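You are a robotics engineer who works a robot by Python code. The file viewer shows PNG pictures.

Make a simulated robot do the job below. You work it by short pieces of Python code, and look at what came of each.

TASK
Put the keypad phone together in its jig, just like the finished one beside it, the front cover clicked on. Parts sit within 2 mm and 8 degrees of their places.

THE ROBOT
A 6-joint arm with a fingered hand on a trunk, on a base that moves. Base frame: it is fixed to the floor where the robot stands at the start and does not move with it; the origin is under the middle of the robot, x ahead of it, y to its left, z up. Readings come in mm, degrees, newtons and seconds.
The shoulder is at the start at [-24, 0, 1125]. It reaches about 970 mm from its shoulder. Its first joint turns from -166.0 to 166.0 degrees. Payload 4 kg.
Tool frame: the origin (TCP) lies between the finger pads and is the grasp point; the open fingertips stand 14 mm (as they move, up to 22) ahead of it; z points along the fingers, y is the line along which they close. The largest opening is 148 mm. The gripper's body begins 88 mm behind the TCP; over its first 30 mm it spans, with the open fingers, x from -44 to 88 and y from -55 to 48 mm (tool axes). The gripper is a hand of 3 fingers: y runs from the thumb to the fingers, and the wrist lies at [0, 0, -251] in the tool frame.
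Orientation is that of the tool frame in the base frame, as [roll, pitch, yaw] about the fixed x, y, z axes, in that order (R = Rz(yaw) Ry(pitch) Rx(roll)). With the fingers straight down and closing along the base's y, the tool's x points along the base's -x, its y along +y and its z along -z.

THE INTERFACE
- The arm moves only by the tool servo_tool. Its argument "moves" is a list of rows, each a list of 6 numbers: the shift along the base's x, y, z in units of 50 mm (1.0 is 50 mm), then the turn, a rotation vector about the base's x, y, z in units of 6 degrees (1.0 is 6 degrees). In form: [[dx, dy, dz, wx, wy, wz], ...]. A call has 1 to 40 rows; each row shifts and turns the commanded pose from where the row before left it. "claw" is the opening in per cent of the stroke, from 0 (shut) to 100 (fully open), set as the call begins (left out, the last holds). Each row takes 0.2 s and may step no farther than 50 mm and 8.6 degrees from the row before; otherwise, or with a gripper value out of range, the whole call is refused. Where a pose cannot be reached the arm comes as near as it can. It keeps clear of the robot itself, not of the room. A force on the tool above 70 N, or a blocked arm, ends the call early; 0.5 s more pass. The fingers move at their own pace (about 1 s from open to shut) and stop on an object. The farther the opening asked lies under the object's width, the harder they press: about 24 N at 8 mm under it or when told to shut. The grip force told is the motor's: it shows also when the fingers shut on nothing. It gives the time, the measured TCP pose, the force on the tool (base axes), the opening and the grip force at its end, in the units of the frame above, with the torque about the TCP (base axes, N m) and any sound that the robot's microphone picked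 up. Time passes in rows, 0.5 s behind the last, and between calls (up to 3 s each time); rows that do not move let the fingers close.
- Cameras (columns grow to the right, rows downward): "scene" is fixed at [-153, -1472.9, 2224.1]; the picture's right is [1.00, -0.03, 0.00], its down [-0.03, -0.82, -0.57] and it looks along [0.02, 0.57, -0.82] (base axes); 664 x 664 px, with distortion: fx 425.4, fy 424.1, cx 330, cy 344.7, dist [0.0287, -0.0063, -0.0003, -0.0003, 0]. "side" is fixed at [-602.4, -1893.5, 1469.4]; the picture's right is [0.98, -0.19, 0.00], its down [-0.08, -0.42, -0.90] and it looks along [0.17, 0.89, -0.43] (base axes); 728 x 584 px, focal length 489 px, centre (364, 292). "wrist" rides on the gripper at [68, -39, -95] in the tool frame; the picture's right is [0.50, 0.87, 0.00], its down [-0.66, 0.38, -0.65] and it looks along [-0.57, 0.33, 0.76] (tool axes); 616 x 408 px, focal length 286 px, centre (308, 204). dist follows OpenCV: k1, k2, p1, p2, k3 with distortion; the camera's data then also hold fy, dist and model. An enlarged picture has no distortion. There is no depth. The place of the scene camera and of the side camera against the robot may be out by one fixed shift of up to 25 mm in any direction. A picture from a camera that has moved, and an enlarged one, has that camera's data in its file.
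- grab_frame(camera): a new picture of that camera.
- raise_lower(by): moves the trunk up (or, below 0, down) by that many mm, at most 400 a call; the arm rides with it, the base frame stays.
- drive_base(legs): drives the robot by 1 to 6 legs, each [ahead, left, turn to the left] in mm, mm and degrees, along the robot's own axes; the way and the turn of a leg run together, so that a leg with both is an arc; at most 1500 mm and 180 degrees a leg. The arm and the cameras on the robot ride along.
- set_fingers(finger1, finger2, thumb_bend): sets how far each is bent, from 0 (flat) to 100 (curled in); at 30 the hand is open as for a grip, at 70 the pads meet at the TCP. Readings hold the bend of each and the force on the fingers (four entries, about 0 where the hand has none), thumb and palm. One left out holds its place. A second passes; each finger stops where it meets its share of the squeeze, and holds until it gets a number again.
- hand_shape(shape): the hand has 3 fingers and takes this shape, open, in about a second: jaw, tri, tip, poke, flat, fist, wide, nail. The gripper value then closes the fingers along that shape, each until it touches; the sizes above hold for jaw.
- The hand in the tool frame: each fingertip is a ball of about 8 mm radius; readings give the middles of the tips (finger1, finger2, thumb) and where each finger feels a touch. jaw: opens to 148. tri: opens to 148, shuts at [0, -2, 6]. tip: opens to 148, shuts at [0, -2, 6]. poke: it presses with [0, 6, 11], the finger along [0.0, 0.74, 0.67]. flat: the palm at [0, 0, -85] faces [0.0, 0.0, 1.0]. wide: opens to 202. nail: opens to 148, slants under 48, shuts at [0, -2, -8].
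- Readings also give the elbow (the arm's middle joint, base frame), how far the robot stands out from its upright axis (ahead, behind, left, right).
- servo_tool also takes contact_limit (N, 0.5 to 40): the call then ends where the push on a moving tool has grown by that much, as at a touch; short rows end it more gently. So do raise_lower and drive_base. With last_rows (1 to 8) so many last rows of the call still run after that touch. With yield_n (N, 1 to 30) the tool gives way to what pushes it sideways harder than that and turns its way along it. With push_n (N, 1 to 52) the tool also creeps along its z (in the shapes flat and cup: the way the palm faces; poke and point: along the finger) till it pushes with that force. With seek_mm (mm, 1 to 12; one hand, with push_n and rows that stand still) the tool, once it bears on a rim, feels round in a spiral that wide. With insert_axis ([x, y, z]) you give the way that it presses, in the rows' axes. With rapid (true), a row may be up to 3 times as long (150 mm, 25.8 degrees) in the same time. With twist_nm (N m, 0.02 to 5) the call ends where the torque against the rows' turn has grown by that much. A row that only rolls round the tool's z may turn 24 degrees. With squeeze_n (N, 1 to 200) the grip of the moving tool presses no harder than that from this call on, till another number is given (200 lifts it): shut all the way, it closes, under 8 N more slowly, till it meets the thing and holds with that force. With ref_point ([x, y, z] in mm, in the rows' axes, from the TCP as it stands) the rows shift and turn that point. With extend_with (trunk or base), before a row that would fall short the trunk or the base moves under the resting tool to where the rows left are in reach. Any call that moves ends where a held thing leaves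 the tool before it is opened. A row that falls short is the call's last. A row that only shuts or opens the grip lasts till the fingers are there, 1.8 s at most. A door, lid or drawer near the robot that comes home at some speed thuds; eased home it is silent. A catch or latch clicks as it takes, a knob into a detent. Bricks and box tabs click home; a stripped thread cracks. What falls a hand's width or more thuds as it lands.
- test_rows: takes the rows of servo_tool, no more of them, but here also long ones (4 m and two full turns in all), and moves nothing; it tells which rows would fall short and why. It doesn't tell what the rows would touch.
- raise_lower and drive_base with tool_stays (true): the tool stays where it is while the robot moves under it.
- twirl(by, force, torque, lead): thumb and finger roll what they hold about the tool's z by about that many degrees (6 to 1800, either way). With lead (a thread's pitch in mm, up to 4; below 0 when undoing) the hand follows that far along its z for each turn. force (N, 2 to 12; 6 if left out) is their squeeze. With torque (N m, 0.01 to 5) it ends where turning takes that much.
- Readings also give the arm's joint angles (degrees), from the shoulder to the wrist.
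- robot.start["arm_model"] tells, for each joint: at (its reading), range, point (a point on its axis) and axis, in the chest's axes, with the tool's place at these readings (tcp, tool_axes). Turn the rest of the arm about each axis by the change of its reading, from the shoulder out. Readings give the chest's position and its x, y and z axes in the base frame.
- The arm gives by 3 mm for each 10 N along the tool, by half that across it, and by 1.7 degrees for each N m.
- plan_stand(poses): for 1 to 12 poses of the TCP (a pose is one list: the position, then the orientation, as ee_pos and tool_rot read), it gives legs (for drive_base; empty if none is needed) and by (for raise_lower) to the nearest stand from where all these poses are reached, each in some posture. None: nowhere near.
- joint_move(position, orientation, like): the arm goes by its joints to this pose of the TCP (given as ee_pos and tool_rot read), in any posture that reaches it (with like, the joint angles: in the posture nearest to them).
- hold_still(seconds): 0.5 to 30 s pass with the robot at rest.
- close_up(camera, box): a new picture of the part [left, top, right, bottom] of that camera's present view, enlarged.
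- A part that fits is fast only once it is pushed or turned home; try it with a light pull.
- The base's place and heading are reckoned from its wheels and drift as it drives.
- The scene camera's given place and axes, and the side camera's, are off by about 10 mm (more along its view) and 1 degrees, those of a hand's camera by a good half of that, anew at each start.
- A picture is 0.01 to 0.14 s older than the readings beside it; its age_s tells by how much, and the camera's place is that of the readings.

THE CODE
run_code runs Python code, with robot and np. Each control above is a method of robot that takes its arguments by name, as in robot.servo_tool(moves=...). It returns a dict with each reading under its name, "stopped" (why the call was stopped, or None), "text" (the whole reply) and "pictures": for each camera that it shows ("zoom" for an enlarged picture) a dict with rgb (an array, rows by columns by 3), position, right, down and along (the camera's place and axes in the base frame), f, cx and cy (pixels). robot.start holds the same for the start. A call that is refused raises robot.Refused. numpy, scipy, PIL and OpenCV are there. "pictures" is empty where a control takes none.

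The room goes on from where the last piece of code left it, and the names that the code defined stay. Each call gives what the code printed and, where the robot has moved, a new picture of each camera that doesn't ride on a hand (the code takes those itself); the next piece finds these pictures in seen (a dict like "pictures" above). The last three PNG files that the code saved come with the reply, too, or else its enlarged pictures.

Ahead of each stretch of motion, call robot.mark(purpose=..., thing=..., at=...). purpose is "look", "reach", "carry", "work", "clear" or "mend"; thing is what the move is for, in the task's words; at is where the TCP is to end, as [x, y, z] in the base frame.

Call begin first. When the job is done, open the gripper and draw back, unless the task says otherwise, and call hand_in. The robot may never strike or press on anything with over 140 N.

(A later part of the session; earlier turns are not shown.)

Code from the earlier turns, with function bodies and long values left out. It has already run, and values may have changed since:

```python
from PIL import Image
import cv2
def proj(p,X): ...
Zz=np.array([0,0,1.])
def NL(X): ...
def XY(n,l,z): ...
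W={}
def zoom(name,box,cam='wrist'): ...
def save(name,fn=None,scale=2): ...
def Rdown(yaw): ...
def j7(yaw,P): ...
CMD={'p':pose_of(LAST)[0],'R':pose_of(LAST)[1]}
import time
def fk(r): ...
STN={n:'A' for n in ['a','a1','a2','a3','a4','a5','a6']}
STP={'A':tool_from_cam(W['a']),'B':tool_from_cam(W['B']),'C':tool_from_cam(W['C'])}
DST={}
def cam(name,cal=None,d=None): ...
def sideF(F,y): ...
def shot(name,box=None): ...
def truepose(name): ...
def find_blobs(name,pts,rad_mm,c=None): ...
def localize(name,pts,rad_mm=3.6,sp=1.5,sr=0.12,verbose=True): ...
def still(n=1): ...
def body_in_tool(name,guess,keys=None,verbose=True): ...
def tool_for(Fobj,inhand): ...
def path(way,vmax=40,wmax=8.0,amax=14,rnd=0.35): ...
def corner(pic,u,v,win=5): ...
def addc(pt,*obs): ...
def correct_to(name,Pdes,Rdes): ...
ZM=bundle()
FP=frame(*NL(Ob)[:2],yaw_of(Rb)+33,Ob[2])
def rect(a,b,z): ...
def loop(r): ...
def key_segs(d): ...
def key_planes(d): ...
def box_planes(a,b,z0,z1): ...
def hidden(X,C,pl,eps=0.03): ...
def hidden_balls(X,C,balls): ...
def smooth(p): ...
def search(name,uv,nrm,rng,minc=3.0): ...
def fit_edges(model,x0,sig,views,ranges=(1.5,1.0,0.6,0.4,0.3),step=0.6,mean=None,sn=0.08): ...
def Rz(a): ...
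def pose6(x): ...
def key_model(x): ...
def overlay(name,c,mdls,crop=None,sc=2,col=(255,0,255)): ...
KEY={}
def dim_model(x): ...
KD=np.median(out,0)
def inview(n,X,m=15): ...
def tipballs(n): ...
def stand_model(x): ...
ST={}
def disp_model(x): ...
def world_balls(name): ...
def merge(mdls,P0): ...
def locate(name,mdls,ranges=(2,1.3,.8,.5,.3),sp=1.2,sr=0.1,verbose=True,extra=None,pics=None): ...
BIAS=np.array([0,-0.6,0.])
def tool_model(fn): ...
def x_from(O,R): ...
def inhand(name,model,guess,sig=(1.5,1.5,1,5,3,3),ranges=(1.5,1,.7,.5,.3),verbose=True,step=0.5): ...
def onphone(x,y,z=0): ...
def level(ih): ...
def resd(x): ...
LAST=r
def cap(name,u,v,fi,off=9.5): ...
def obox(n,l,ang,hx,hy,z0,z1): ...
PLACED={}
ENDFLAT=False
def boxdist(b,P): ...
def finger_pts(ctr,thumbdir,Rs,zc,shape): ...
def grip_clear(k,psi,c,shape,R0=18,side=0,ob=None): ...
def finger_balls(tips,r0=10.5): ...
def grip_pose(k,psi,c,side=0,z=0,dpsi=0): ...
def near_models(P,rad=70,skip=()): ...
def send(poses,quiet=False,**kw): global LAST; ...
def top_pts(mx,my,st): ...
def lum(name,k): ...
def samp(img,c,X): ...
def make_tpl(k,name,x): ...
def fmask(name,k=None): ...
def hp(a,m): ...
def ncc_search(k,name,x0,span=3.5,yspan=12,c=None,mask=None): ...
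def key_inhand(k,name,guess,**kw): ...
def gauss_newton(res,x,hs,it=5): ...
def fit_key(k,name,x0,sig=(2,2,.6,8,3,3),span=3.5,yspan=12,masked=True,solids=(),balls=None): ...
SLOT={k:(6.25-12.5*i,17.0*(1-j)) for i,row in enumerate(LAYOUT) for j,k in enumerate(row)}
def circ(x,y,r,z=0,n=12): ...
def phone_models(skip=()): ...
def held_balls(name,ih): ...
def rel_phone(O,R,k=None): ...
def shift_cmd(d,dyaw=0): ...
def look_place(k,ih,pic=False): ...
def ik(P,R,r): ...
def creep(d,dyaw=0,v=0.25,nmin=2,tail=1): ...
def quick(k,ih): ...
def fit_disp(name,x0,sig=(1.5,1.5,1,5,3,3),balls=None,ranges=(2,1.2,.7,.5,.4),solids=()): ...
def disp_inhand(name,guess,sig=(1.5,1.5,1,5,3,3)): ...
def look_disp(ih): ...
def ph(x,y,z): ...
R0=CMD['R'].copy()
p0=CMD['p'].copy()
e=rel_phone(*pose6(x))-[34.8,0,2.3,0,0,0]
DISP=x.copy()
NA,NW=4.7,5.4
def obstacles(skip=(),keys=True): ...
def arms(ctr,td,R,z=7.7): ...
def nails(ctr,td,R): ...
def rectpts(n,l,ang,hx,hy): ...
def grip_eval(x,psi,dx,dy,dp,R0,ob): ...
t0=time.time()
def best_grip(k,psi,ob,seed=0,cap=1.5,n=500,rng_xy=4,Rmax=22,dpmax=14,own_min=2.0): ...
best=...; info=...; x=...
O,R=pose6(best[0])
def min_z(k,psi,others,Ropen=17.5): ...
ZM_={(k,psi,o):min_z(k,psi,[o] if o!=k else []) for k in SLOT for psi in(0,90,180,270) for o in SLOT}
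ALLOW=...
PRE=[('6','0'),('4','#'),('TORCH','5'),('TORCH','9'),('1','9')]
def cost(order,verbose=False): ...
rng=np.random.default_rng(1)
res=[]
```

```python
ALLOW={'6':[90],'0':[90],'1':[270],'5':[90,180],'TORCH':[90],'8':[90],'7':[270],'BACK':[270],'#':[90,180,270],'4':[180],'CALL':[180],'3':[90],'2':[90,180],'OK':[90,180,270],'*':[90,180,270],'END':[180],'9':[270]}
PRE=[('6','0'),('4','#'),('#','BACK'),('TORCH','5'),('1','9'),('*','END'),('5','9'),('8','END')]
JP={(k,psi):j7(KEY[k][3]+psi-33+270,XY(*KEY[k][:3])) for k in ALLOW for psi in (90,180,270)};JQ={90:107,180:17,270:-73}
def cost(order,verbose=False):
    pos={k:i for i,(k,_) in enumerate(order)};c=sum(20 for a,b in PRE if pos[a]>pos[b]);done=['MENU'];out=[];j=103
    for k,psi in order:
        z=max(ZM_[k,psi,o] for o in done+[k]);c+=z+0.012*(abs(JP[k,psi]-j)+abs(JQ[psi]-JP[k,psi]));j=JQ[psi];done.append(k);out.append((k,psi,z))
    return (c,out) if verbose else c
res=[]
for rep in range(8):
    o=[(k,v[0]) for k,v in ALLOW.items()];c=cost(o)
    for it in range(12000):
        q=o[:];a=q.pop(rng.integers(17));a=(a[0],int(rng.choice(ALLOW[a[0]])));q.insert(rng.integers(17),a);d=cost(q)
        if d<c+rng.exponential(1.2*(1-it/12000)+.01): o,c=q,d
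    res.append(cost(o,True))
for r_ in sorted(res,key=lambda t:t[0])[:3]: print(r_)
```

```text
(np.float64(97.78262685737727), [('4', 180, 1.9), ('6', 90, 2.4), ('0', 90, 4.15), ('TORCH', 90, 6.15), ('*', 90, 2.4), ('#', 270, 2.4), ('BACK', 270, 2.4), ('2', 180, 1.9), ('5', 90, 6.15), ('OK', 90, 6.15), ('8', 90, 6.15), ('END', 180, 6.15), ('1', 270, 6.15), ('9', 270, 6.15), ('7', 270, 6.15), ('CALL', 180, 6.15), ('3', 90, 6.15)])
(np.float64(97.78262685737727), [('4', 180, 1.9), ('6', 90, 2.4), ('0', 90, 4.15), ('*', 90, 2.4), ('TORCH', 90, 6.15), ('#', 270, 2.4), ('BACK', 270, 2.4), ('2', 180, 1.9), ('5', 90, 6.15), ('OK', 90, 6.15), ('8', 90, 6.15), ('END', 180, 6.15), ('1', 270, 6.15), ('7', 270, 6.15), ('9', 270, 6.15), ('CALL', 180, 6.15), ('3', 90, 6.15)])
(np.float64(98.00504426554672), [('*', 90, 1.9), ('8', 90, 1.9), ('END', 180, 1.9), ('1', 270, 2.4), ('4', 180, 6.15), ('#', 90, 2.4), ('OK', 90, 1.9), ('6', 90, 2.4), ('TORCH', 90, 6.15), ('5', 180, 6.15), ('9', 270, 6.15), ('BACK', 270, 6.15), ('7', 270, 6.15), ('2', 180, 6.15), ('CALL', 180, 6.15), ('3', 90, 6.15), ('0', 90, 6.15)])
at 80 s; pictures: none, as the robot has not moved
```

```python
HIST=[]   # (cmd position, true-cmd) seen so far
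for P_,b_ in ((ph(34.8,-20,3),[1.25,-0.4,-0.15]),(ph(34.8,0,3),[1.1,0.0,0.0]),(XY(796,436,ZM+10),[1.0,1.0,0.2])): HIST.append((P_,np.array(b_,float)))
def bias_at(P):
    w=np.array([np.exp(-np.linalg.norm((P-p)[:2])/60)*0.93**(len(HIST)-i) for i,(p,b) in enumerate(HIST)])+1e-9
    return (w[:,None]*np.array([b for p,b in HIST])).sum(0)/w.sum()
def phone_models(skip=()):
    segs=[]
    for k,(x,y) in SLOT.items():
        if k not in PLACED and k not in skip: segs+=circ(x,y,2.62)
    out=[(FP[0],FP[1],np.array(segs),[])] if segs else []
    for k,x in PLACED.items():
        if k in skip: continue
        O,R=pose6(x);out.append((O,R,key_segs(KD)[:4] if k not in('CALL',) else key_segs(KD)[:0],[key_planes(KD)]))
    O,R=pose6(DISP);out.append((O,R,np.array(loop(rect(17,21,0))+loop(rect(18,22,0))),[]))
    return out
def see(name,box,mdls,extra=None,verbose=True,ranges=(1.5,1.0,.7,.5,.3)):
    global BIAS
    BIAS=bias_at(CMD['p']);shot(name,box)
    c=STP[name][0]+np.array([0.3,0.8,-0.3]);m=CMD['p']+BIAS
    DST[name]=np.r_[(0.4*c+0.6*m if np.abs(c-m).max()<3 else c)-STP[name][0],0,0,0]
    info=locate(name,mdls,extra=extra(name) if extra else None,verbose=verbose,ranges=ranges)
    return info
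def note_bias(name): HIST.append((CMD['p'].copy(),truepose(name)[0]-CMD['p']))
def claw_for(R0): return float(np.clip(2*(R0-8)/1.48,0,100))
def plan_grip(k,psi,**kw):
    ob=obstacles(skip=(k,));p,ev=best_grip(k,psi,ob,n=kw.pop('n',700),**kw)
    print('grip',k,psi,p.round(1),'own/pre/fin',np.round(ev[:3],1),ev[3],'J7',round(j7(ev[5]-33+270,XY(*KEY[k][:3]))))
    return dict(k=k,psi=psi,p=p)
def grip_target(G):
    k=G['k'];ev=grip_eval(KEY[k],G['psi'],*G['p'],{});return XY(*ev[4],KEY[k][2]),Rdown(ev[5]-33+270)
def reach(G,first=None,claw=True):
    k=G['k'];Pg,Rg=grip_target(G);robot.mark(purpose='reach',thing=f'key {k}',at=Pg.tolist())
    p0=CMD['p'].copy();b=bias_at(Pg);H=ZM+47
    way=[(np.r_[p0[:2],H] if first is None else first,CMD['R']),(np.r_[(Pg-b)[:2],H-2],Rg),(Pg-b+Zz*17,Rg)]
    kw=dict(claw=claw_for(G['p'][3])) if claw else {}
    send(path(way,vmax=42,amax=15),**kw)
    see('m1',[160,45,460,244],near_models(Pg,rad=85));note_bias('m1')
    c=cam('m1');uv=proj(dict(c,f=286.2,cx=308,cy=204),XY(*KEY[k][:3])+Zz*3)[0]
    shot('m2',[uv[0]-52,uv[1]-34.5,uv[0]+52,uv[1]+34.5]);STN['m2']='m1'
    x,info=fit_edges(key_model,KEY[k],[1,1,.02,4,.01,.01],[('m2',cam('m2'),world_balls('m2'))],ranges=(1,.7,.5,.3),step=.4)
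    print('key',k,'moved',x-KEY[k],info['inl'],info['n']);KEY[k]=x;make_tpl(k,'m2',x)
    Image.fromarray(np.hstack([overlay('m1',cam('m1'),near_models(Pg,rad=85),sc=1.3),overlay('m2',cam('m2'),[key_model(x)],crop=530)])).save('o1.png')
def grip_inhand(G):
    psi=G['psi'];c=-2.6 if psi%180==0 else -0.5
    return np.array([0.3,c,0.2]),Rdown(psi+270).T
def pinch(G,dz=-1.1,squeeze=5):
    k=G['k'];Pg,Rg=grip_target(G);Pt,Rt=truepose('m1')
    b=0.6*(Pt-CMD['p'])+0.4*bias_at(Pg);Pc=Pg-b+Zz*dz
    r=send([(Pc+Zz*h,Rg) for h in (12,6,2.2,0.5,0)])
    ff=sum(r['finger forces'][i] for i in (0,1,4))
    if ff<0.9 and dz<0: r=send([(Pc-Zz*1.0,Rg)])
    r=send(still(3),claw=0,squeeze_n=squeeze)
    shot('m3',[255,150,365,223]);DST['m3']=np.zeros(6)
    ih,x,info=key_inhand(k,'m3',grip_inhand(G),sig=(2,2,.25,10,2,2),yspan=20)
    Image.fromarray(overlay('m3',cam('m3'),[key_model(x)],sc=1.3)).save('o2.png')
    G['ih']=ih;G['info']=info;return info
G=plan_grip('4',180)
p0=CMD['p'].copy()
reach(G,first=p0+FP[1]@np.array([0,-4,17]))
```

```text
grip 4 180 [-0.8  0.1  2.3 17.3] own/pre/fin [3.9 1.  2.5] cover J7 -71
t 86.2 stop None NL [735.55 448.22  16.37] F [-1.3, -0.1, 0.2] gap 17.3 gf 0.2 ff [0.1, 0.1, 0.1] tips [[15.1, 8.0, -7.1], [-14.5, 7.2, -8.2], [-0.2, -16.4, -8.2]] touch None
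loc m1 n 149 inl 0.62 d [-1.63  0.42 -0.42  0.02 -0.02 -0.02] | true-cmd [ 0.66 -0.   -0.47] [-0.12  0.22  0.26]
key 4 moved [ 0.1   0.02 -0.   -0.35 -0.   -0.  ] 1.0 213
at 86 s; pictures: scene, side, o1.png
```

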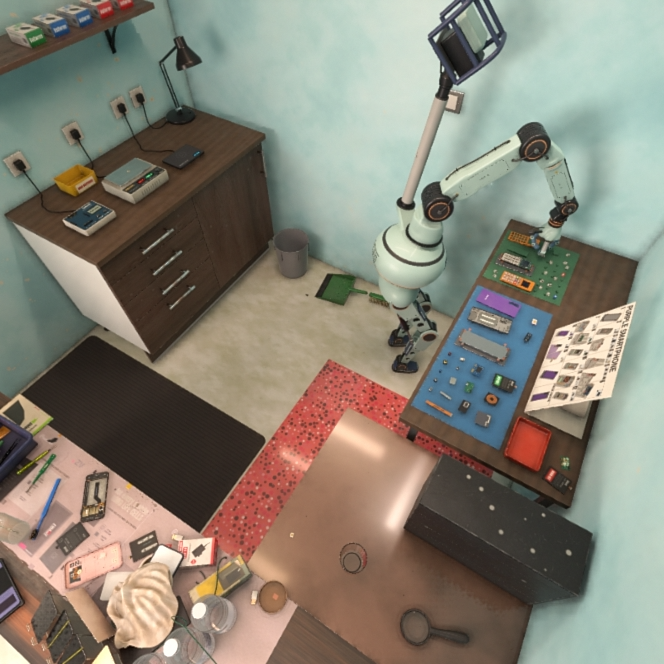

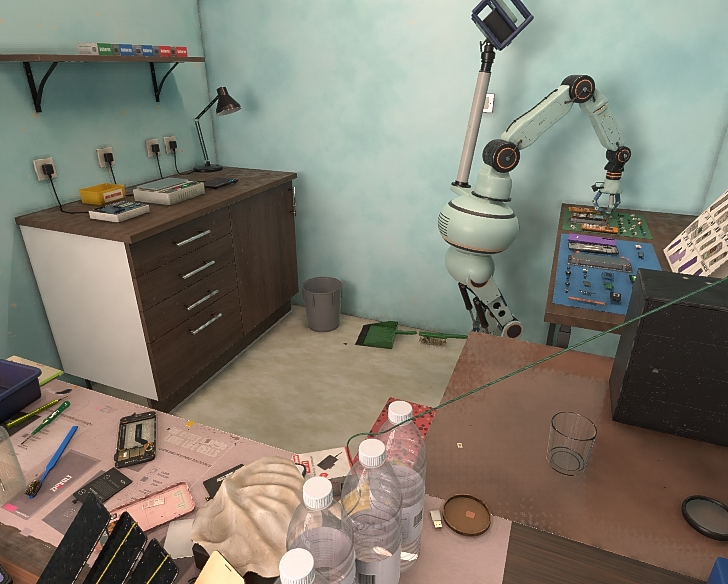

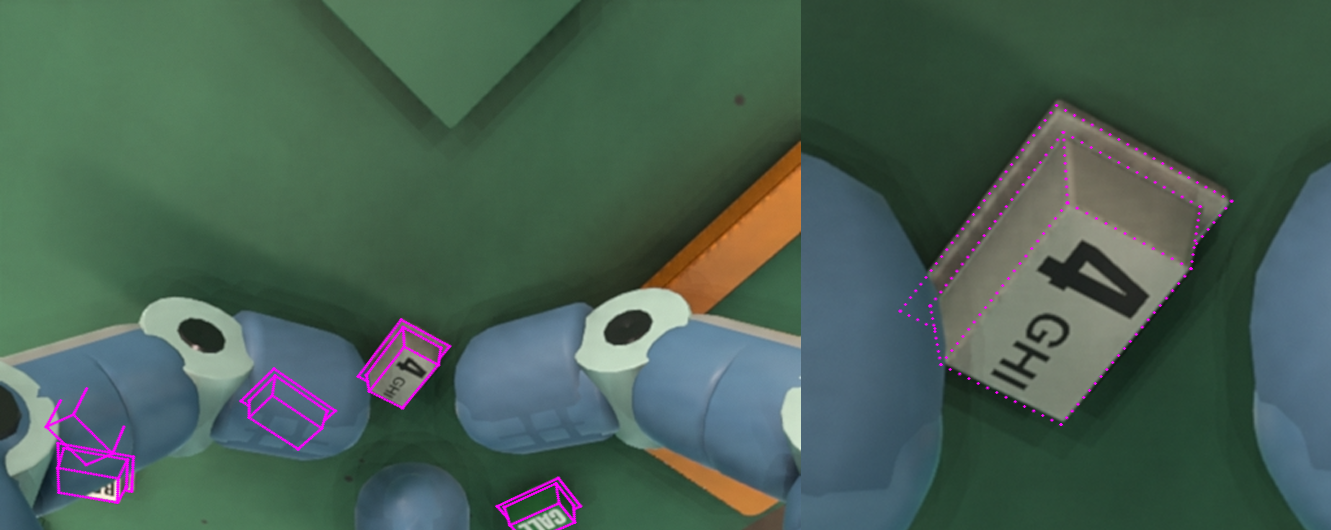

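```python
pinch(G)
```

```text
t 87.3 stop None NL [736.88 450.39  -0.33] F [-0.6, 0.2, 1.9] gap 17.7 gf 0.0 ff [0.7, 1.0, 0.4] tips [[15.1, 8.0, -7.1], [-14.5, 7.2, -8.2], [-0.2, -16.4, -8.2]] touch [[14.3, 8.0, 1.0], [-14.2, 7.9, 0.6], [-0.1, -16.7, 0.6]]
t 88.4 stop None NL [736.61 450.81  -0.33] F [0.12, -0.24, 2.72] gap 9.9 gf 5.0 ff [6.1, 6.0, 4.2] tips [[12.5, 6.3, -7.6], [-11.4, 5.4, -8.0], [-0.1, -13.4, -8.2]] touch [[7.5, 3.3, -1.6], [-8.5, 3.4, -1.1], [-4.2, -7.6, -2.1]]
in hand 4 [ 0.44 -1.92 -0.14] rot [ 1.57 -0.19  4.02] {'ncc0': 0.8, 'ncc': 0.97, 'vis': 0.78, 'n': 105, 'inl': 0.96}
at 88 s; pictures: scene, side, o2.png
```

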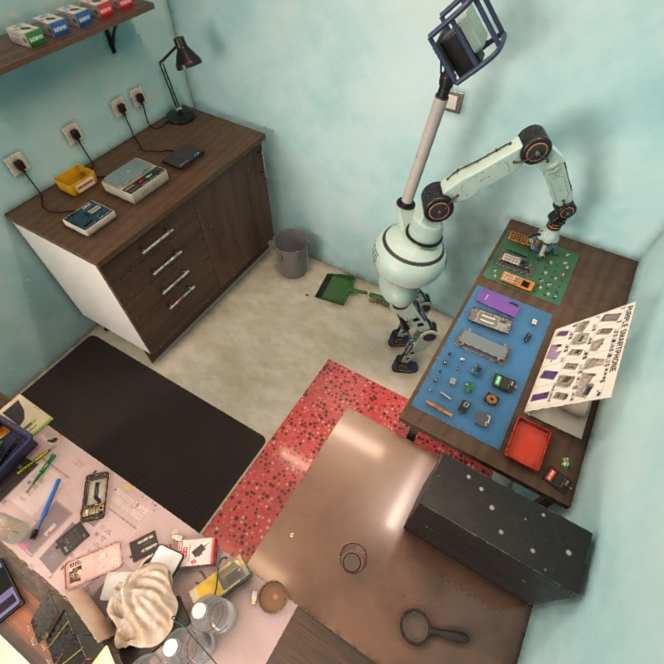

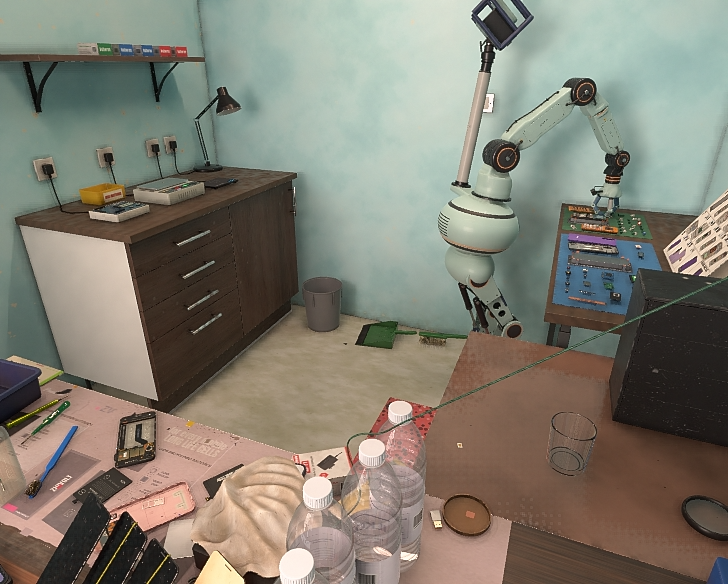

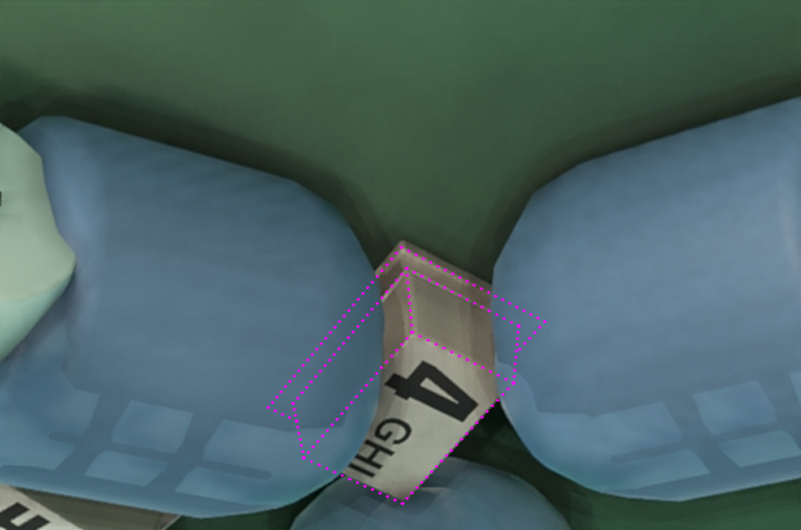

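```python
def release_z(k,psi,Ropen=18.5):
    base=[b for b in (0,90,180,270) if (b-psi)%120==0][0]
    z=min_z(k,base,[o for o in PLACED],Ropen);return z+(0.15 if z<2 else 0.7)
def measure_place(G,verbose=False):
    k=G['k'];ih=G['ih']
    li=see('p1',[150,75,470,287],phone_models(),extra=lambda n:held_balls(n,ih),verbose=verbose);note_bias('p1')
    shot('p2',[255,150,365,223]);STN['p2']='p1'
    P,R=truepose('p2');x,info=fit_key(k,'p2',x_from(P+R@np.r_[ih[0][:2],G.get('zk',0.2)],R@ih[1]),sig=(2,2,.15,10,2,2),span=2.5,yspan=8)
    O,Ro=pose6(x);G['ih']=(R.T@(O-P),R.T@Ro);e=rel_phone(O,Ro,k);G['e']=e;G['x']=x;G['tz']=(P-FP[0])[2]
    print('  key vs pocket',e,'| in hand',G['ih'][0],'ncc',info['ncc'],'loc',li['n'],li['inl'],'| ff',[LAST['finger forces'][i] for i in(0,1,4)],'Fz',LAST['contact_force'][2])
    return e,info,li
def carry(G,off=(0,0)):
    k=G['k'];z=G['zr']=release_z(k,G['psi']);G['off']=np.array(off,float)
    Pt,Rt=tool_for(onphone(SLOT[k][0]+off[0],SLOT[k][1]+off[1],0),level(G['ih']));Pt[2]=FP[0][2]+z
    robot.mark(purpose='carry',thing=f'key {k} into its pocket',at=Pt.tolist())
    Pc=Pt-bias_at(Pt);p0=CMD['p'].copy();H=ZM+47
    poses=path([(np.r_[p0[:2],H-2],CMD['R']),(np.r_[Pc[:2],H],Rt),(Pc+Zz*(3 if z<4 else 1.2),Rt)],vmax=40,amax=12)
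    r=send(poses+[(Pc+Zz*0.4,Rt),(Pc+Zz*0.2,Rt)][1:])
    if r['stopped']: return None
    return measure_place(G,True)
def centre(G,tol=0.45,tries=5):
    obs=[]
    for i in range(tries+1):
        e=G['e'].copy();e[:2]-=G['off'];dz=G['zr']-G['tz']
        if np.abs(e[:2]).max()<tol+0.05*i and abs(e[5])<2.0 and -1.0<dz<0.9: return True
        if i==tries: return False
        want=CMD['p']+FP[1]@np.array([-e[0],-e[1],dz]);obs.append(want)
        Pt=truepose('p1')[0]+FP[1]@np.array([-e[0],-e[1],dz])
        Pc=(np.sum(obs,0)+0.8*(Pt-bias_at(Pt)))/(len(obs)+0.8)
        if np.linalg.norm(Pc-CMD['p'])<0.3: Pc=CMD['p']+(want-CMD['p'])*0.7
        r=send([(Pc,Rz(-e[5])@CMD['R'])],quiet=True)
        if r['stopped']: print(r['stopped']);return False
        measure_place(G)
def letgo(G,R0=18.5):
    k=G['k'];robot.mark(purpose='clear',thing=f'key {k}',at=(CMD['p']+Zz*15).tolist())
    r=send(still(1),claw=claw_for(R0))
    return check_key(k,G)
def check_key(k,G=None):
    ball=lambda n:[(onphone(SLOT[k][0],SLOT[k][1]+y,3)[0],8) for y in(-3.5,3.5)]
    see('p1',[150,75,470,287],phone_models(skip=(k,)),extra=ball,verbose=False)
    uv=proj(dict(cam('p1'),f=286.2,cx=308,cy=204),onphone(*SLOT[k],3)[0])[0]
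    shot('p2',[uv[0]-55,uv[1]-36.5,uv[0]+55,uv[1]+36.5]);STN['p2']='p1'
    sol=[]
    for o,xo in PLACED.items():
        if o==k: continue
        O,R=pose6(xo);pl=key_planes(KD);n=pl[:,:3]@R.T;sol.append(np.c_[n,pl[:,3]+n@O])
    x0=x_from(*onphone(*SLOT[k],0))
    x,info=fit_key(k,'p2',x0,sig=(3,3,.3,10,10,10),span=3.5,yspan=20,solids=sol);e=rel_phone(*pose6(x),k)
    flat=np.hypot(e[3],e[4])<2.8 and info['ncc']>0.8
    if flat: x,info=fit_key(k,'p2',x0,sig=(3,3,.03,10,.3,.3),span=3.5,yspan=20,solids=sol)
    e2=rel_phone(*pose6(x),k);ok=flat and np.abs(e2[:2]).max()<0.85
    print('LANDED',k,'free fit',e,'final',e2,info,'OK' if ok else 'CHECK')
    PLACED[k]=x
    im=W['p2']['rgb'].astype(np.float32);im=(255*(im/255)**0.75).astype(np.uint8)
    Image.fromarray(np.hstack([cv2.resize(im,None,fx=1.3,fy=1.3,interpolation=cv2.INTER_CUBIC),overlay('p2',cam('p2'),[key_model(x)],crop=530)])).save('o3.png')
    return ok
carry(G);print(centre(G))
Image.fromarray(overlay('p1',cam('p1'),phone_models()+[key_model(G['x'])],sc=2)).save('o1.png')
```

```text
t 92.4 stop None NL [636.36 330.51  31.77] F [0.9, -0.2, 0.4] gap 9.9 gf 5.1 ff [4.1, 4.2, 3.4] tips [[12.5, 6.3, -7.6], [-10.6, 6.4, -8.5], [-0.1, -13.4, -8.2]] touch [[8.2, 2.7, -0.6], [-6.9, 3.2, -1.9], [-4.3, -6.5, -1.2]]
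loc p1 n 325 inl 0.6 d [ 0.03  0.79 -0.22  0.07 -0.25  0.05] | true-cmd [ 0.14 -0.74  0.95] [ 0.44 -0.26  0.1 ]
  key vs pocket [-0.34 -1.45  3.02  0.15  2.65  1.68] | in hand [ 0.05 -1.85  0.27] ncc 0.97 loc 325 0.6 | ff [4.1, 4.2, 3.4] Fz 0.4
  key vs pocket [-0.88  0.05  2.22  0.2   1.93 -0.03] | in hand [ 0.04 -1.83  0.22] ncc 0.97 loc 326 0.57 | ff [5.2, 5.9, 3.5] Fz 1.9
  key vs pocket [-0.6   0.17  2.16  0.22  1.9  -1.42] | in hand [-0.08 -1.96  0.28] ncc 0.97 loc 329 0.57 | ff [4.5, 7.4, 5.3] Fz 3.6
  key vs pocket [ 0.18  0.2   2.28 -0.06  1.5  -1.88] | in hand [-0.13 -2.13  0.23] ncc 0.97 loc 287 0.58 | ff [4.0, 6.4, 6.2] Fz 2.5
True
at 94 s; pictures: scene, side, o1.png
```

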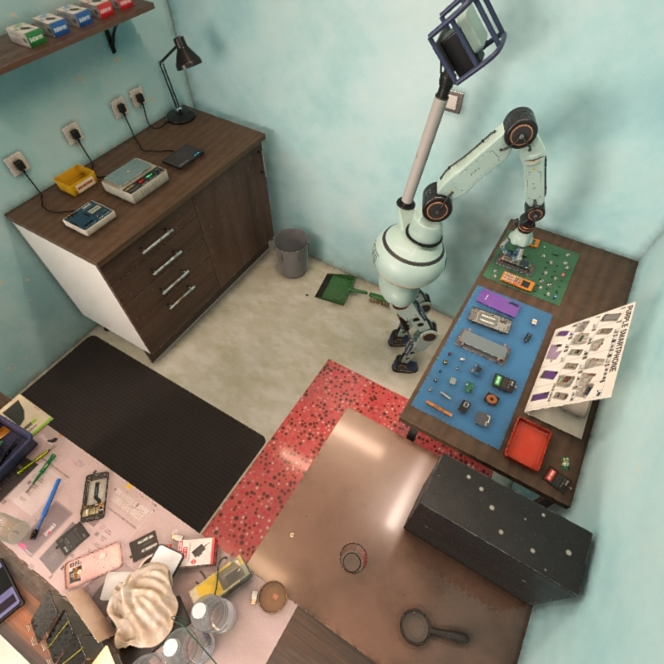

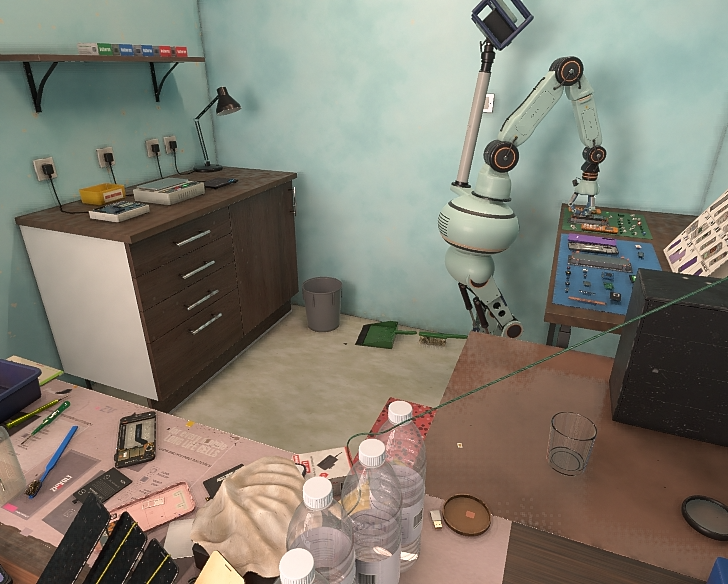

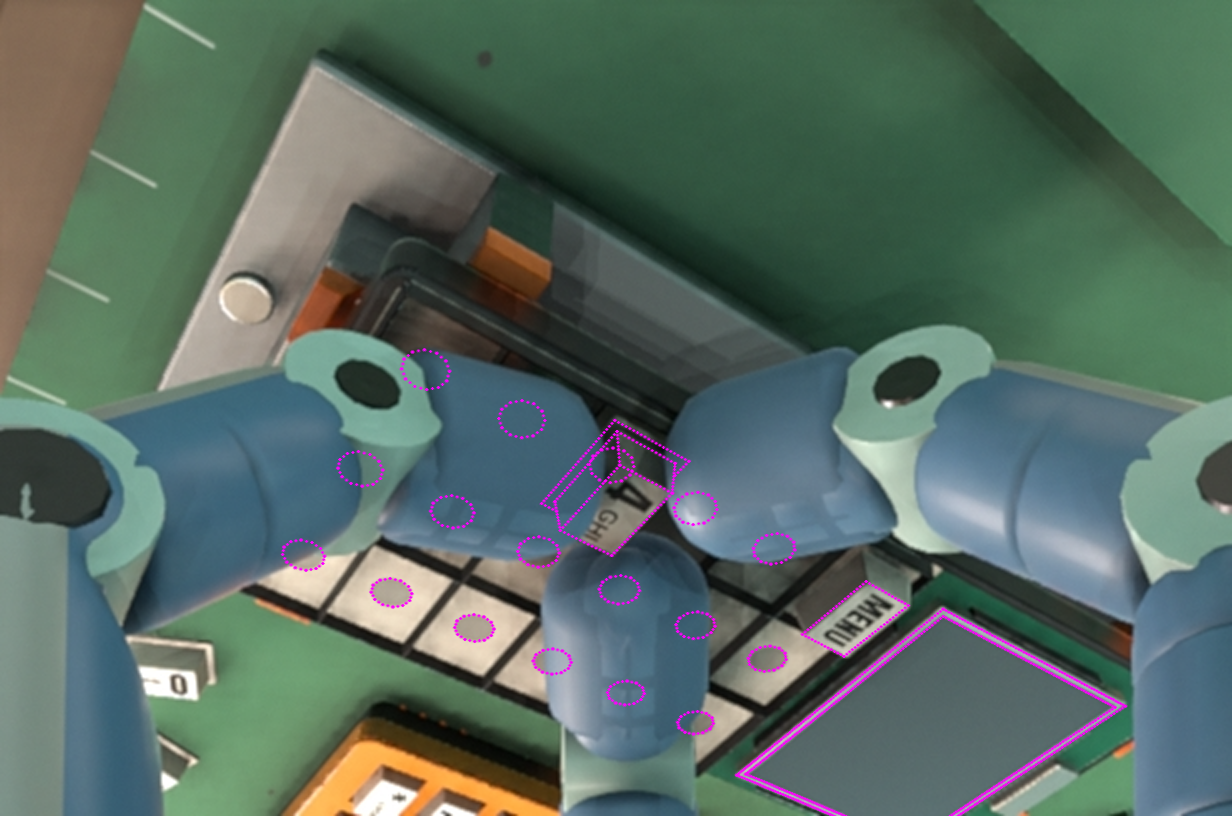

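```python
Gn=plan_grip('6',90,dpmax=10)
letgo(G,max(17.5,Gn['p'][3]))
W['q4']=W['p1'];STN['q4']='q4';STP['q4']=STP['p1'];DST['q4']=DST['p1'].copy()
locate('q4',phone_models()[:1],extra=[(onphone(*SLOT['4'],3)[0],10)],ranges=(.7,.5,.3))
x,info=fit_disp('q4',DISP,sig=(1,1,.02,1,.02,.02));print(rel_phone(*pose6(x)),info)
x,info=fit_disp('q4',DISP,sig=(1,1,1,1,1,1));print(rel_phone(*pose6(x)),info)
```

```text
grip 6 90 [-1.5  3.3  9.9 16.5] own/pre/fin [2.2 1.  3.3] fin J7 14
t 95.0 stop None NL [636.58 332.92  28.67] F [0.02, -0.2, 2.25] gap 18.8 gf 0.0 ff [0.5, 0.8, 0.0] tips [[14.0, 9.3, -8.5], [-15.5, 8.5, -8.5], [0.6, -17.4, -7.9]] touch [[7.4, 10.3, -0.1], [-11.0, 6.2, -1.2], None]
LANDED 4 free fit [ 0.12  0.53  0.27  1.24 -0.08 -0.56] final [ 0.25  0.29  0.01  0.72 -0.14 -0.77] {'ncc0': 0.78, 'ncc': 0.97, 'vis': 1.0, 'n': 247, 'inl': 0.98} OK
loc q4 n 110 inl 1.0 d [ 0.05  0.46 -0.57  0.06 -0.16  0.03] | true-cmd [-0.08 -0.12  0.65] [ 0.43 -0.18 -0.07]
[34.79  0.6   2.55  0.44 -0.14  0.26] {'n': 144, 'inl': 1.0}
[34.86  0.52  2.48  0.29 -0.11  0.13] {'n': 144, 'inl': 1.0}
at 95 s; pictures: scene, side, o3.png
```

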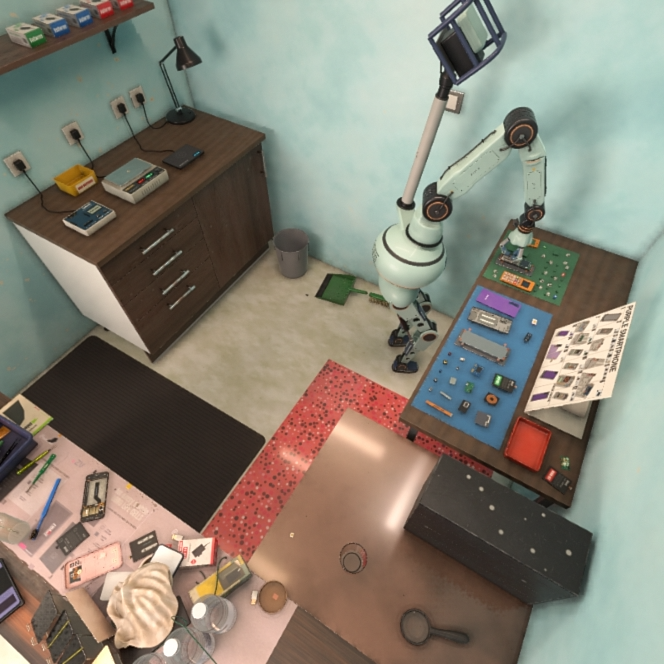

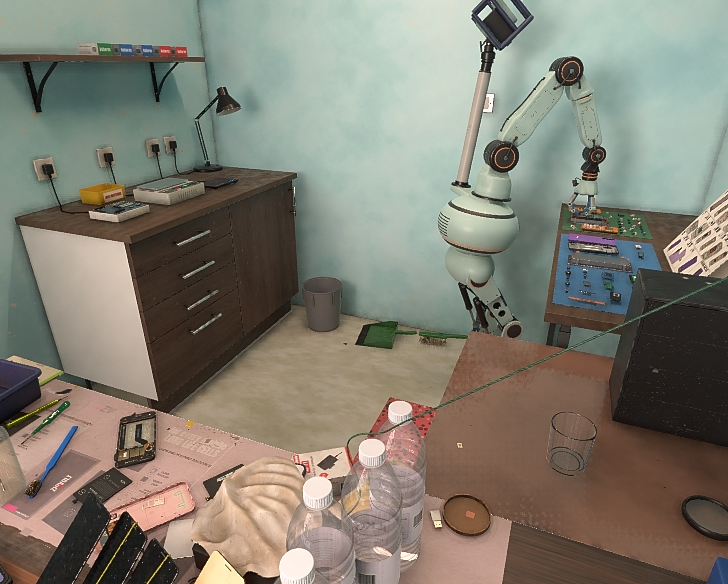

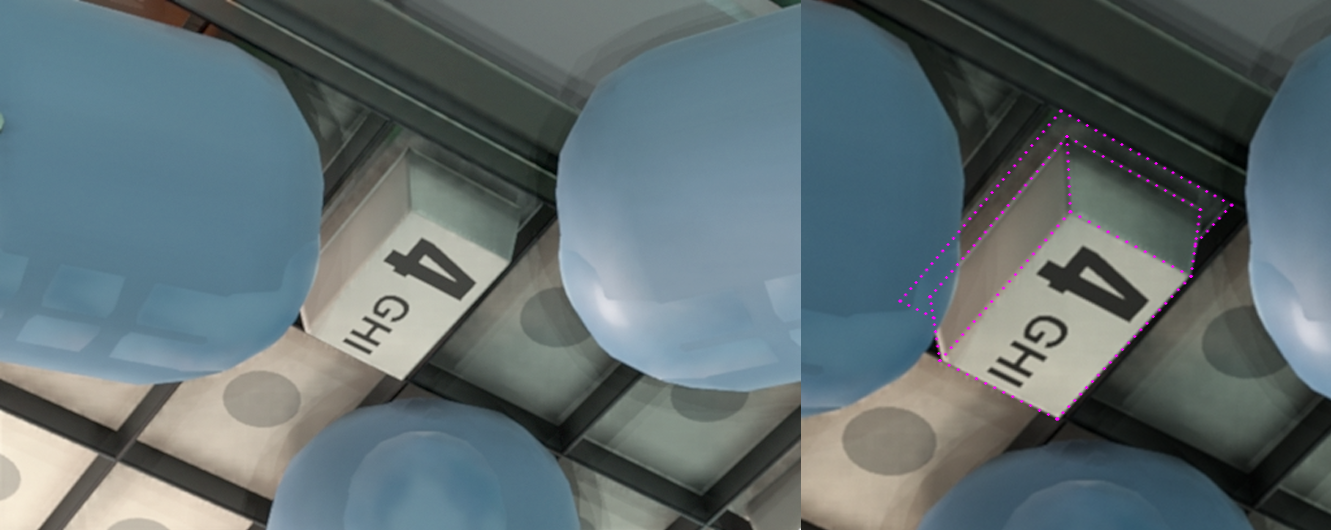

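```python
DISP=x_from(*onphone(34.95,0.5,2.45))
def best_grip(k,psi,ob,seed=0,cap=1.5,n=500,rng_xy=4,Rmin=17.5,Rmax=22,dpmax=12,own_min=2.2):
    x=KEY[k];rng=np.random.default_rng(seed)
    def sc(p):
        own,pre,fin,*_=grip_eval(x,psi,*p,ob)
        return min(pre+.5,fin,cap)+3*min(own-own_min,0)-0.12*np.hypot(p[0],p[1])-0.06*abs(p[2])-0.02*abs(p[3]-18)
    lo=np.array([-rng_xy,-rng_xy,-dpmax,Rmin]);hi=np.array([rng_xy,rng_xy,dpmax,Rmax]);p=np.clip([0,0,0,18.],lo,hi);s=sc(p)
    for i in range(n):
        q=(lo+(hi-lo)*rng.random(4)) if i<n//3 else np.clip(p+rng.normal(size=4)*[1,1,3,.8]*(1.05-i/n),lo,hi);t=sc(q)
        if t>s: p,s=q,t
    return p,grip_eval(x,psi,*p,ob)
def release_z(k,psi,Ropen=18.5):
    base=[b for b in (0,90,180,270) if (b-psi)%120==0][0]
    z=min_z(k,base,[o for o in PLACED],Ropen);return 2.6 if z<2 else z+0.9
G=plan_grip('6',90,Rmax=17.5)
reach(G,claw=False)
```

```text
grip 6 90 [-1.1  3.  12.  17.5] own/pre/fin [3.  1.  3.7] fin J7 12
t 96.9 stop None NL [607.83 207.53  17.07] F [0.5, 0.0, -0.3] gap 18.8 gf 0.0 ff [0.1, 0.0, 0.1] tips [[14.9, 9.2, -8.3], [-14.7, 7.9, -7.9], [0.6, -17.4, -7.9]] touch None
loc m1 n 193 inl 0.82 d [ 0.7  -0.29 -0.15 -0.04 -0.    0.02] | true-cmd [-0.23 -0.44  1.38] [0.26 0.21 0.18]
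key 6 moved [ 0.05  0.02 -0.01  0.04 -0.   -0.  ] 1.0 214
at 97 s; pictures: scene, side, o1.png
```

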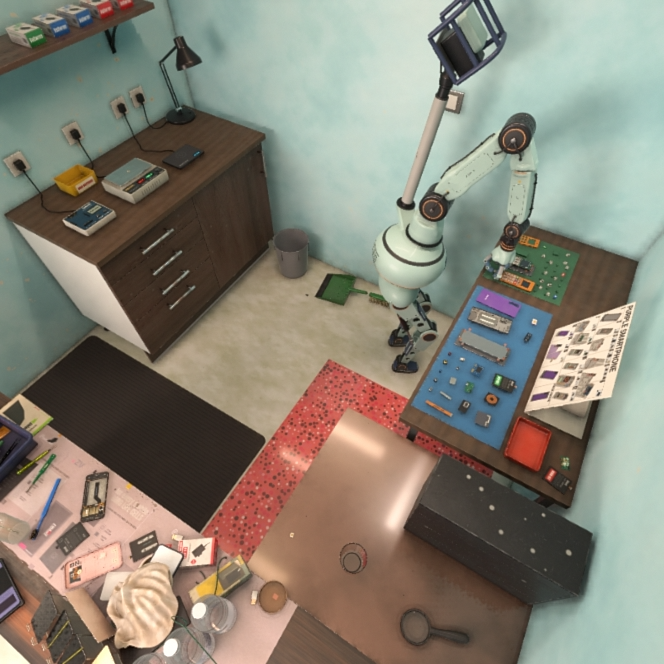

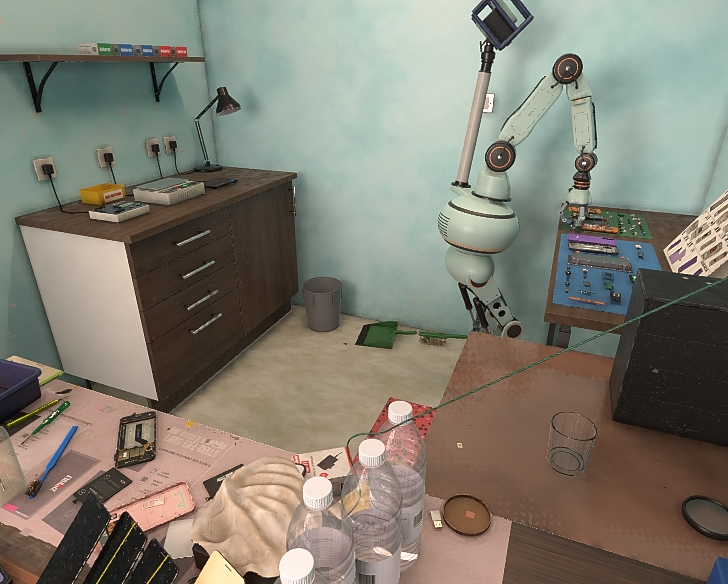

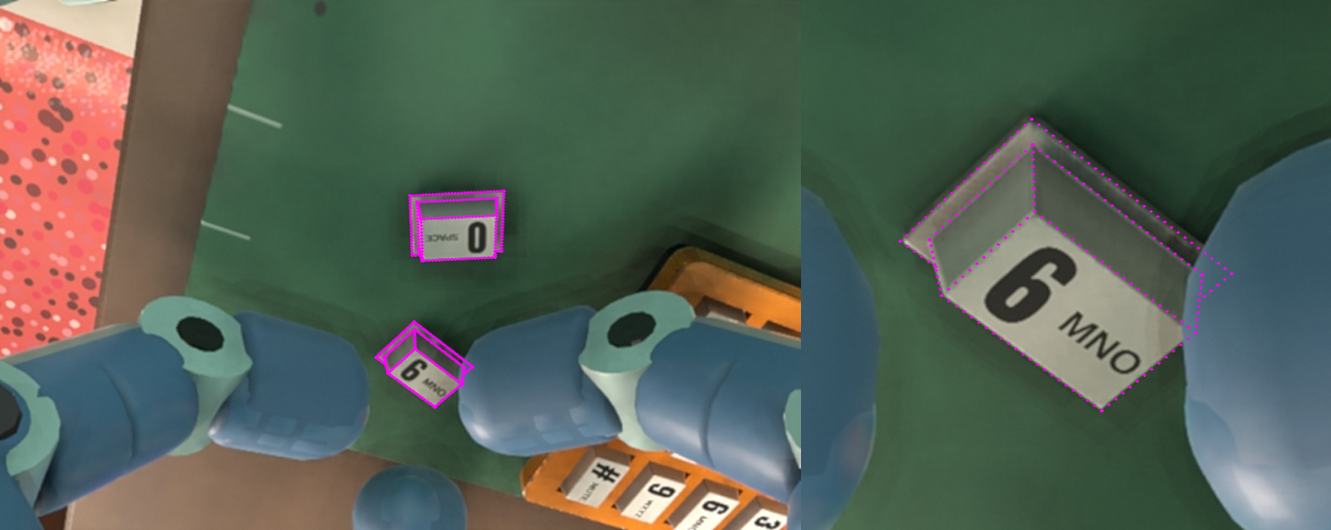

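```python
import time
print(pinch(G)); print(G['ih'])
```

```text
t 98.4 stop None NL [606.73 207.77   0.17] F [-1.8, 0.5, 2.3] gap 19.5 gf 0.1 ff [1.7, 0.7, 0.5] tips [[14.4, 6.8, -9.3], [-15.1, 8.8, -9.2], [-0.2, -17.6, -7.8]] touch [[35.3, 26.9, -12.8], [-14.9, 9.2, -0.6], [-0.9, -18.7, -0.5]]
t 99.4 stop None NL [608.78 207.55  -0.93] F [-0.06, 0.05, 3.86] gap 10.8 gf 5.6 ff [6.0, 6.8, 5.4] tips [[12.4, 6.2, -7.7], [-11.8, 6.6, -8.3], [0.6, -13.5, -9.0]] touch [[6.7, 6.9, -1.4], [-7.1, 6.6, -0.6], [-1.3, -8.0, -2.4]]
in hand 6 [ 0.84  0.31 -0.17] rot [ 3.13  1.71 10.56] {'ncc0': 0.76, 'ncc': 0.95, 'vis': 0.91, 'n': 124, 'inl': 0.92}
{'ncc0': 0.76, 'ncc': 0.95, 'vis': 0.91, 'n': 124, 'inl': 0.92}
(array([ 0.84,  0.31, -0.17]), array([[ 0.98,  0.18, -0.03],
       [ 0.18, -0.98,  0.05],
       [-0.02, -0.06, -1.  ]]))
at 99 s; pictures: scene, side, o2.png
```

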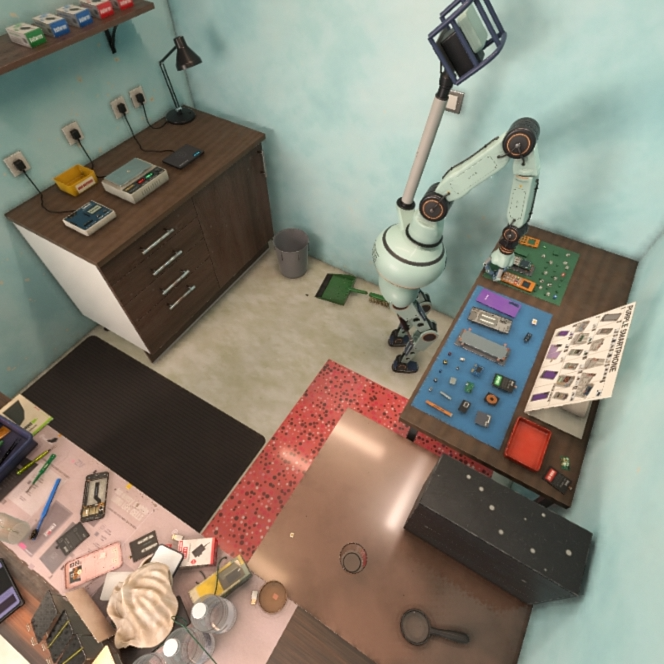

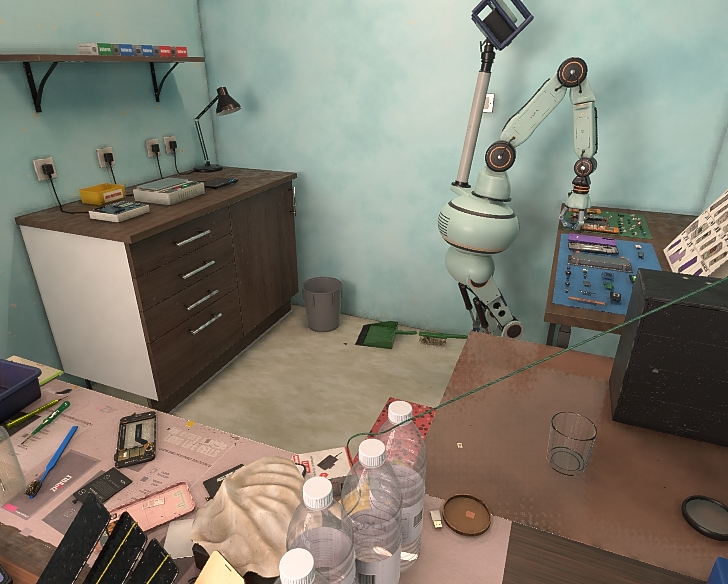

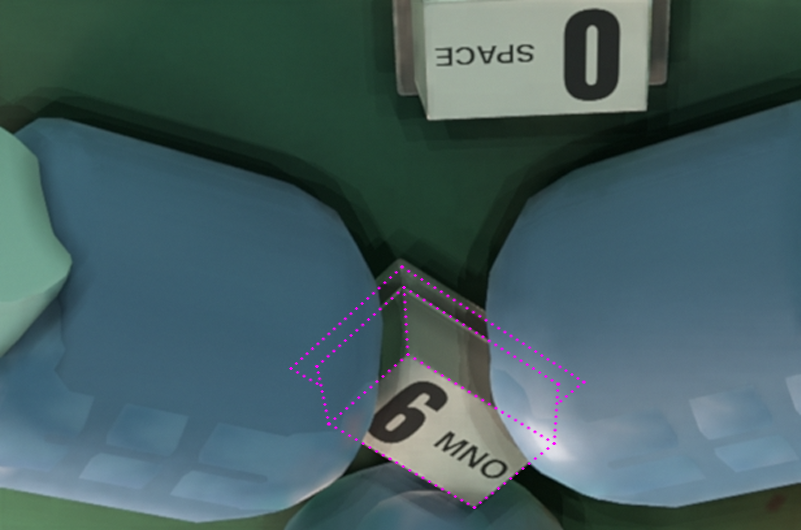

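```python
print(carry(G)); print(centre(G))
```

```text
t 102.7 stop None NL [631.47 300.39  30.87] F [-1.0, 0.2, -0.5] gap 9.0 gf 4.6 ff [4.0, 4.8, 5.8] tips [[11.6, 7.4, -7.6], [-11.8, 6.6, -8.3], [0.1, -12.2, -7.5]] touch [[4.0, 7.9, -1.4], [-5.7, 6.4, -0.9], [-2.4, -8.0, -0.5]]
loc p1 n 344 inl 0.53 d [-0.08 -0.11 -0.9  -0.18  0.06 -0.08] | true-cmd [-0.06  1.41  0.34] [-0.01 -0.04  0.16]
  key vs pocket [-0.98  1.01  2.99  2.39 -2.72 -0.49] | in hand [0.83 0.56 0.27] ncc 0.96 loc 344 0.53 | ff [4.0, 4.8, 5.8] Fz -0.5
(array([-0.98,  1.01,  2.99,  2.39, -2.72, -0.49]), {'ncc0': 0.82, 'ncc': 0.96, 'vis': 0.82, 'n': 89, 'inl': 0.92}, {'n': 344, 'inl': 0.53, 'sd': array([0.03, 0.03, 0.06, 0.07, 0.06, 0.04])})
  key vs pocket [-0.66  0.25  3.01  2.51 -2.79 -0.4 ] | in hand [0.84 0.57 0.28] ncc 0.96 loc 343 0.54 | ff [4.4, 5.0, 5.7] Fz 0.3
  key vs pocket [-0.01 -0.62  3.03  2.49 -2.42  0.45] | in hand [0.86 0.6  0.29] ncc 0.96 loc 351 0.56 | ff [4.5, 5.2, 5.6] Fz -0.3
  key vs pocket [ 0.14  0.49  3.63  2.47 -2.37 -0.11] | in hand [0.87 0.59 0.29] ncc 0.96 loc 346 0.56 | ff [4.5, 5.1, 5.7] Fz 0.4
True
at 104 s; pictures: scene, side, 342_zoom.png, 344_zoom.png, 345_zoom.png
```

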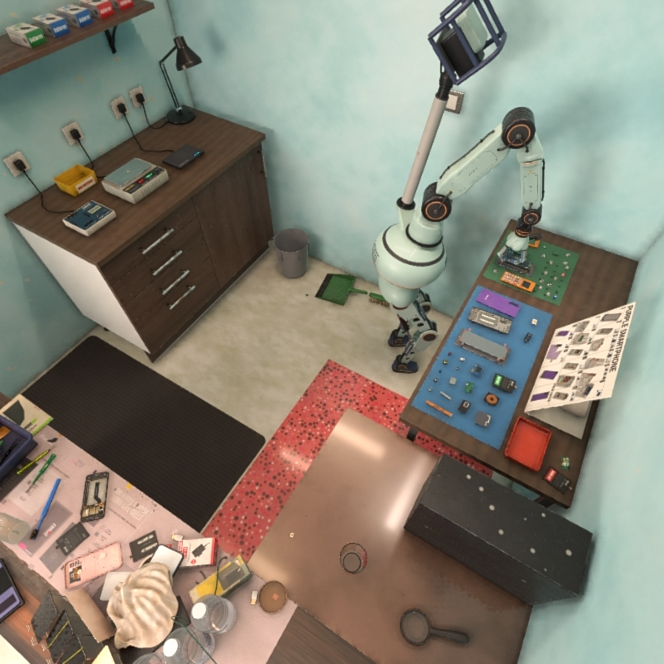

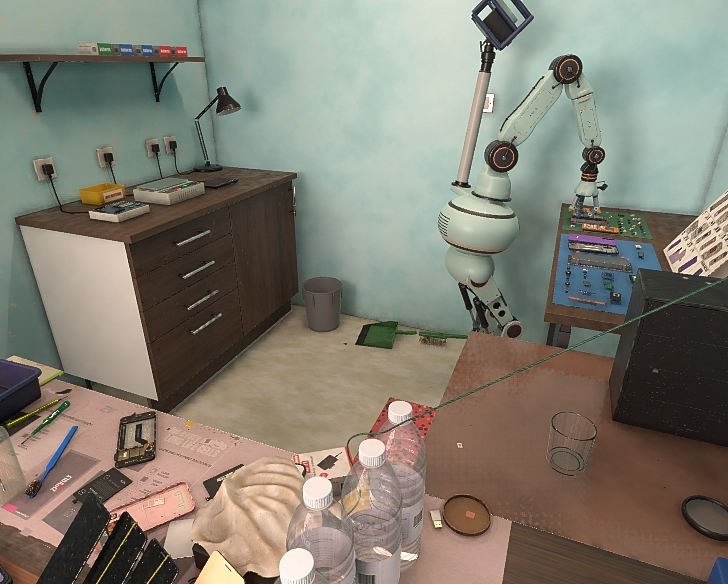

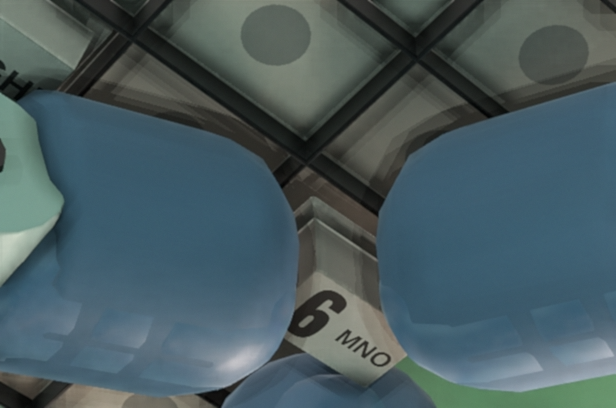

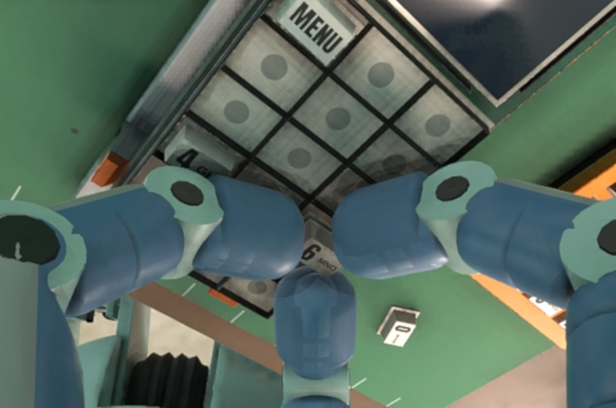

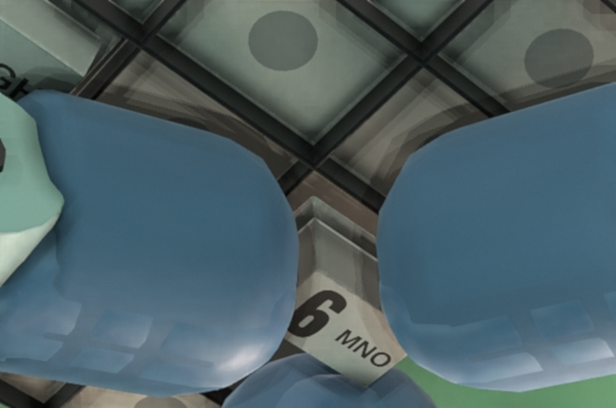

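```python
G2=plan_grip('0',90)
print(letgo(G,G2['p'][3]))
```

```text
grip 0 90 [-4.  -2.9 -0.1 19. ] own/pre/fin [2.2 0.6 1.9] 6 J7 164
t 105.1 stop None NL [633.41 299.61  31.67] F [0.24, 0.1, 0.17] gap 20.0 gf 0.1 ff [0.0, 0.1, 0.1] tips [[16.3, 8.2, -8.2], [-16.7, 9.8, -7.9], [0.1, -18.6, -7.9]] touch None
LANDED 6 free fit [ 0.36  0.57  0.47  1.4  -2.07  0.82] final [-0.08  0.2  -0.01  0.59 -0.72  1.32] {'ncc0': 0.8, 'ncc': 0.99, 'vis': 1.0, 'n': 286, 'inl': 0.86} OK
True
at 105 s; pictures: scene, side, o3.png
```

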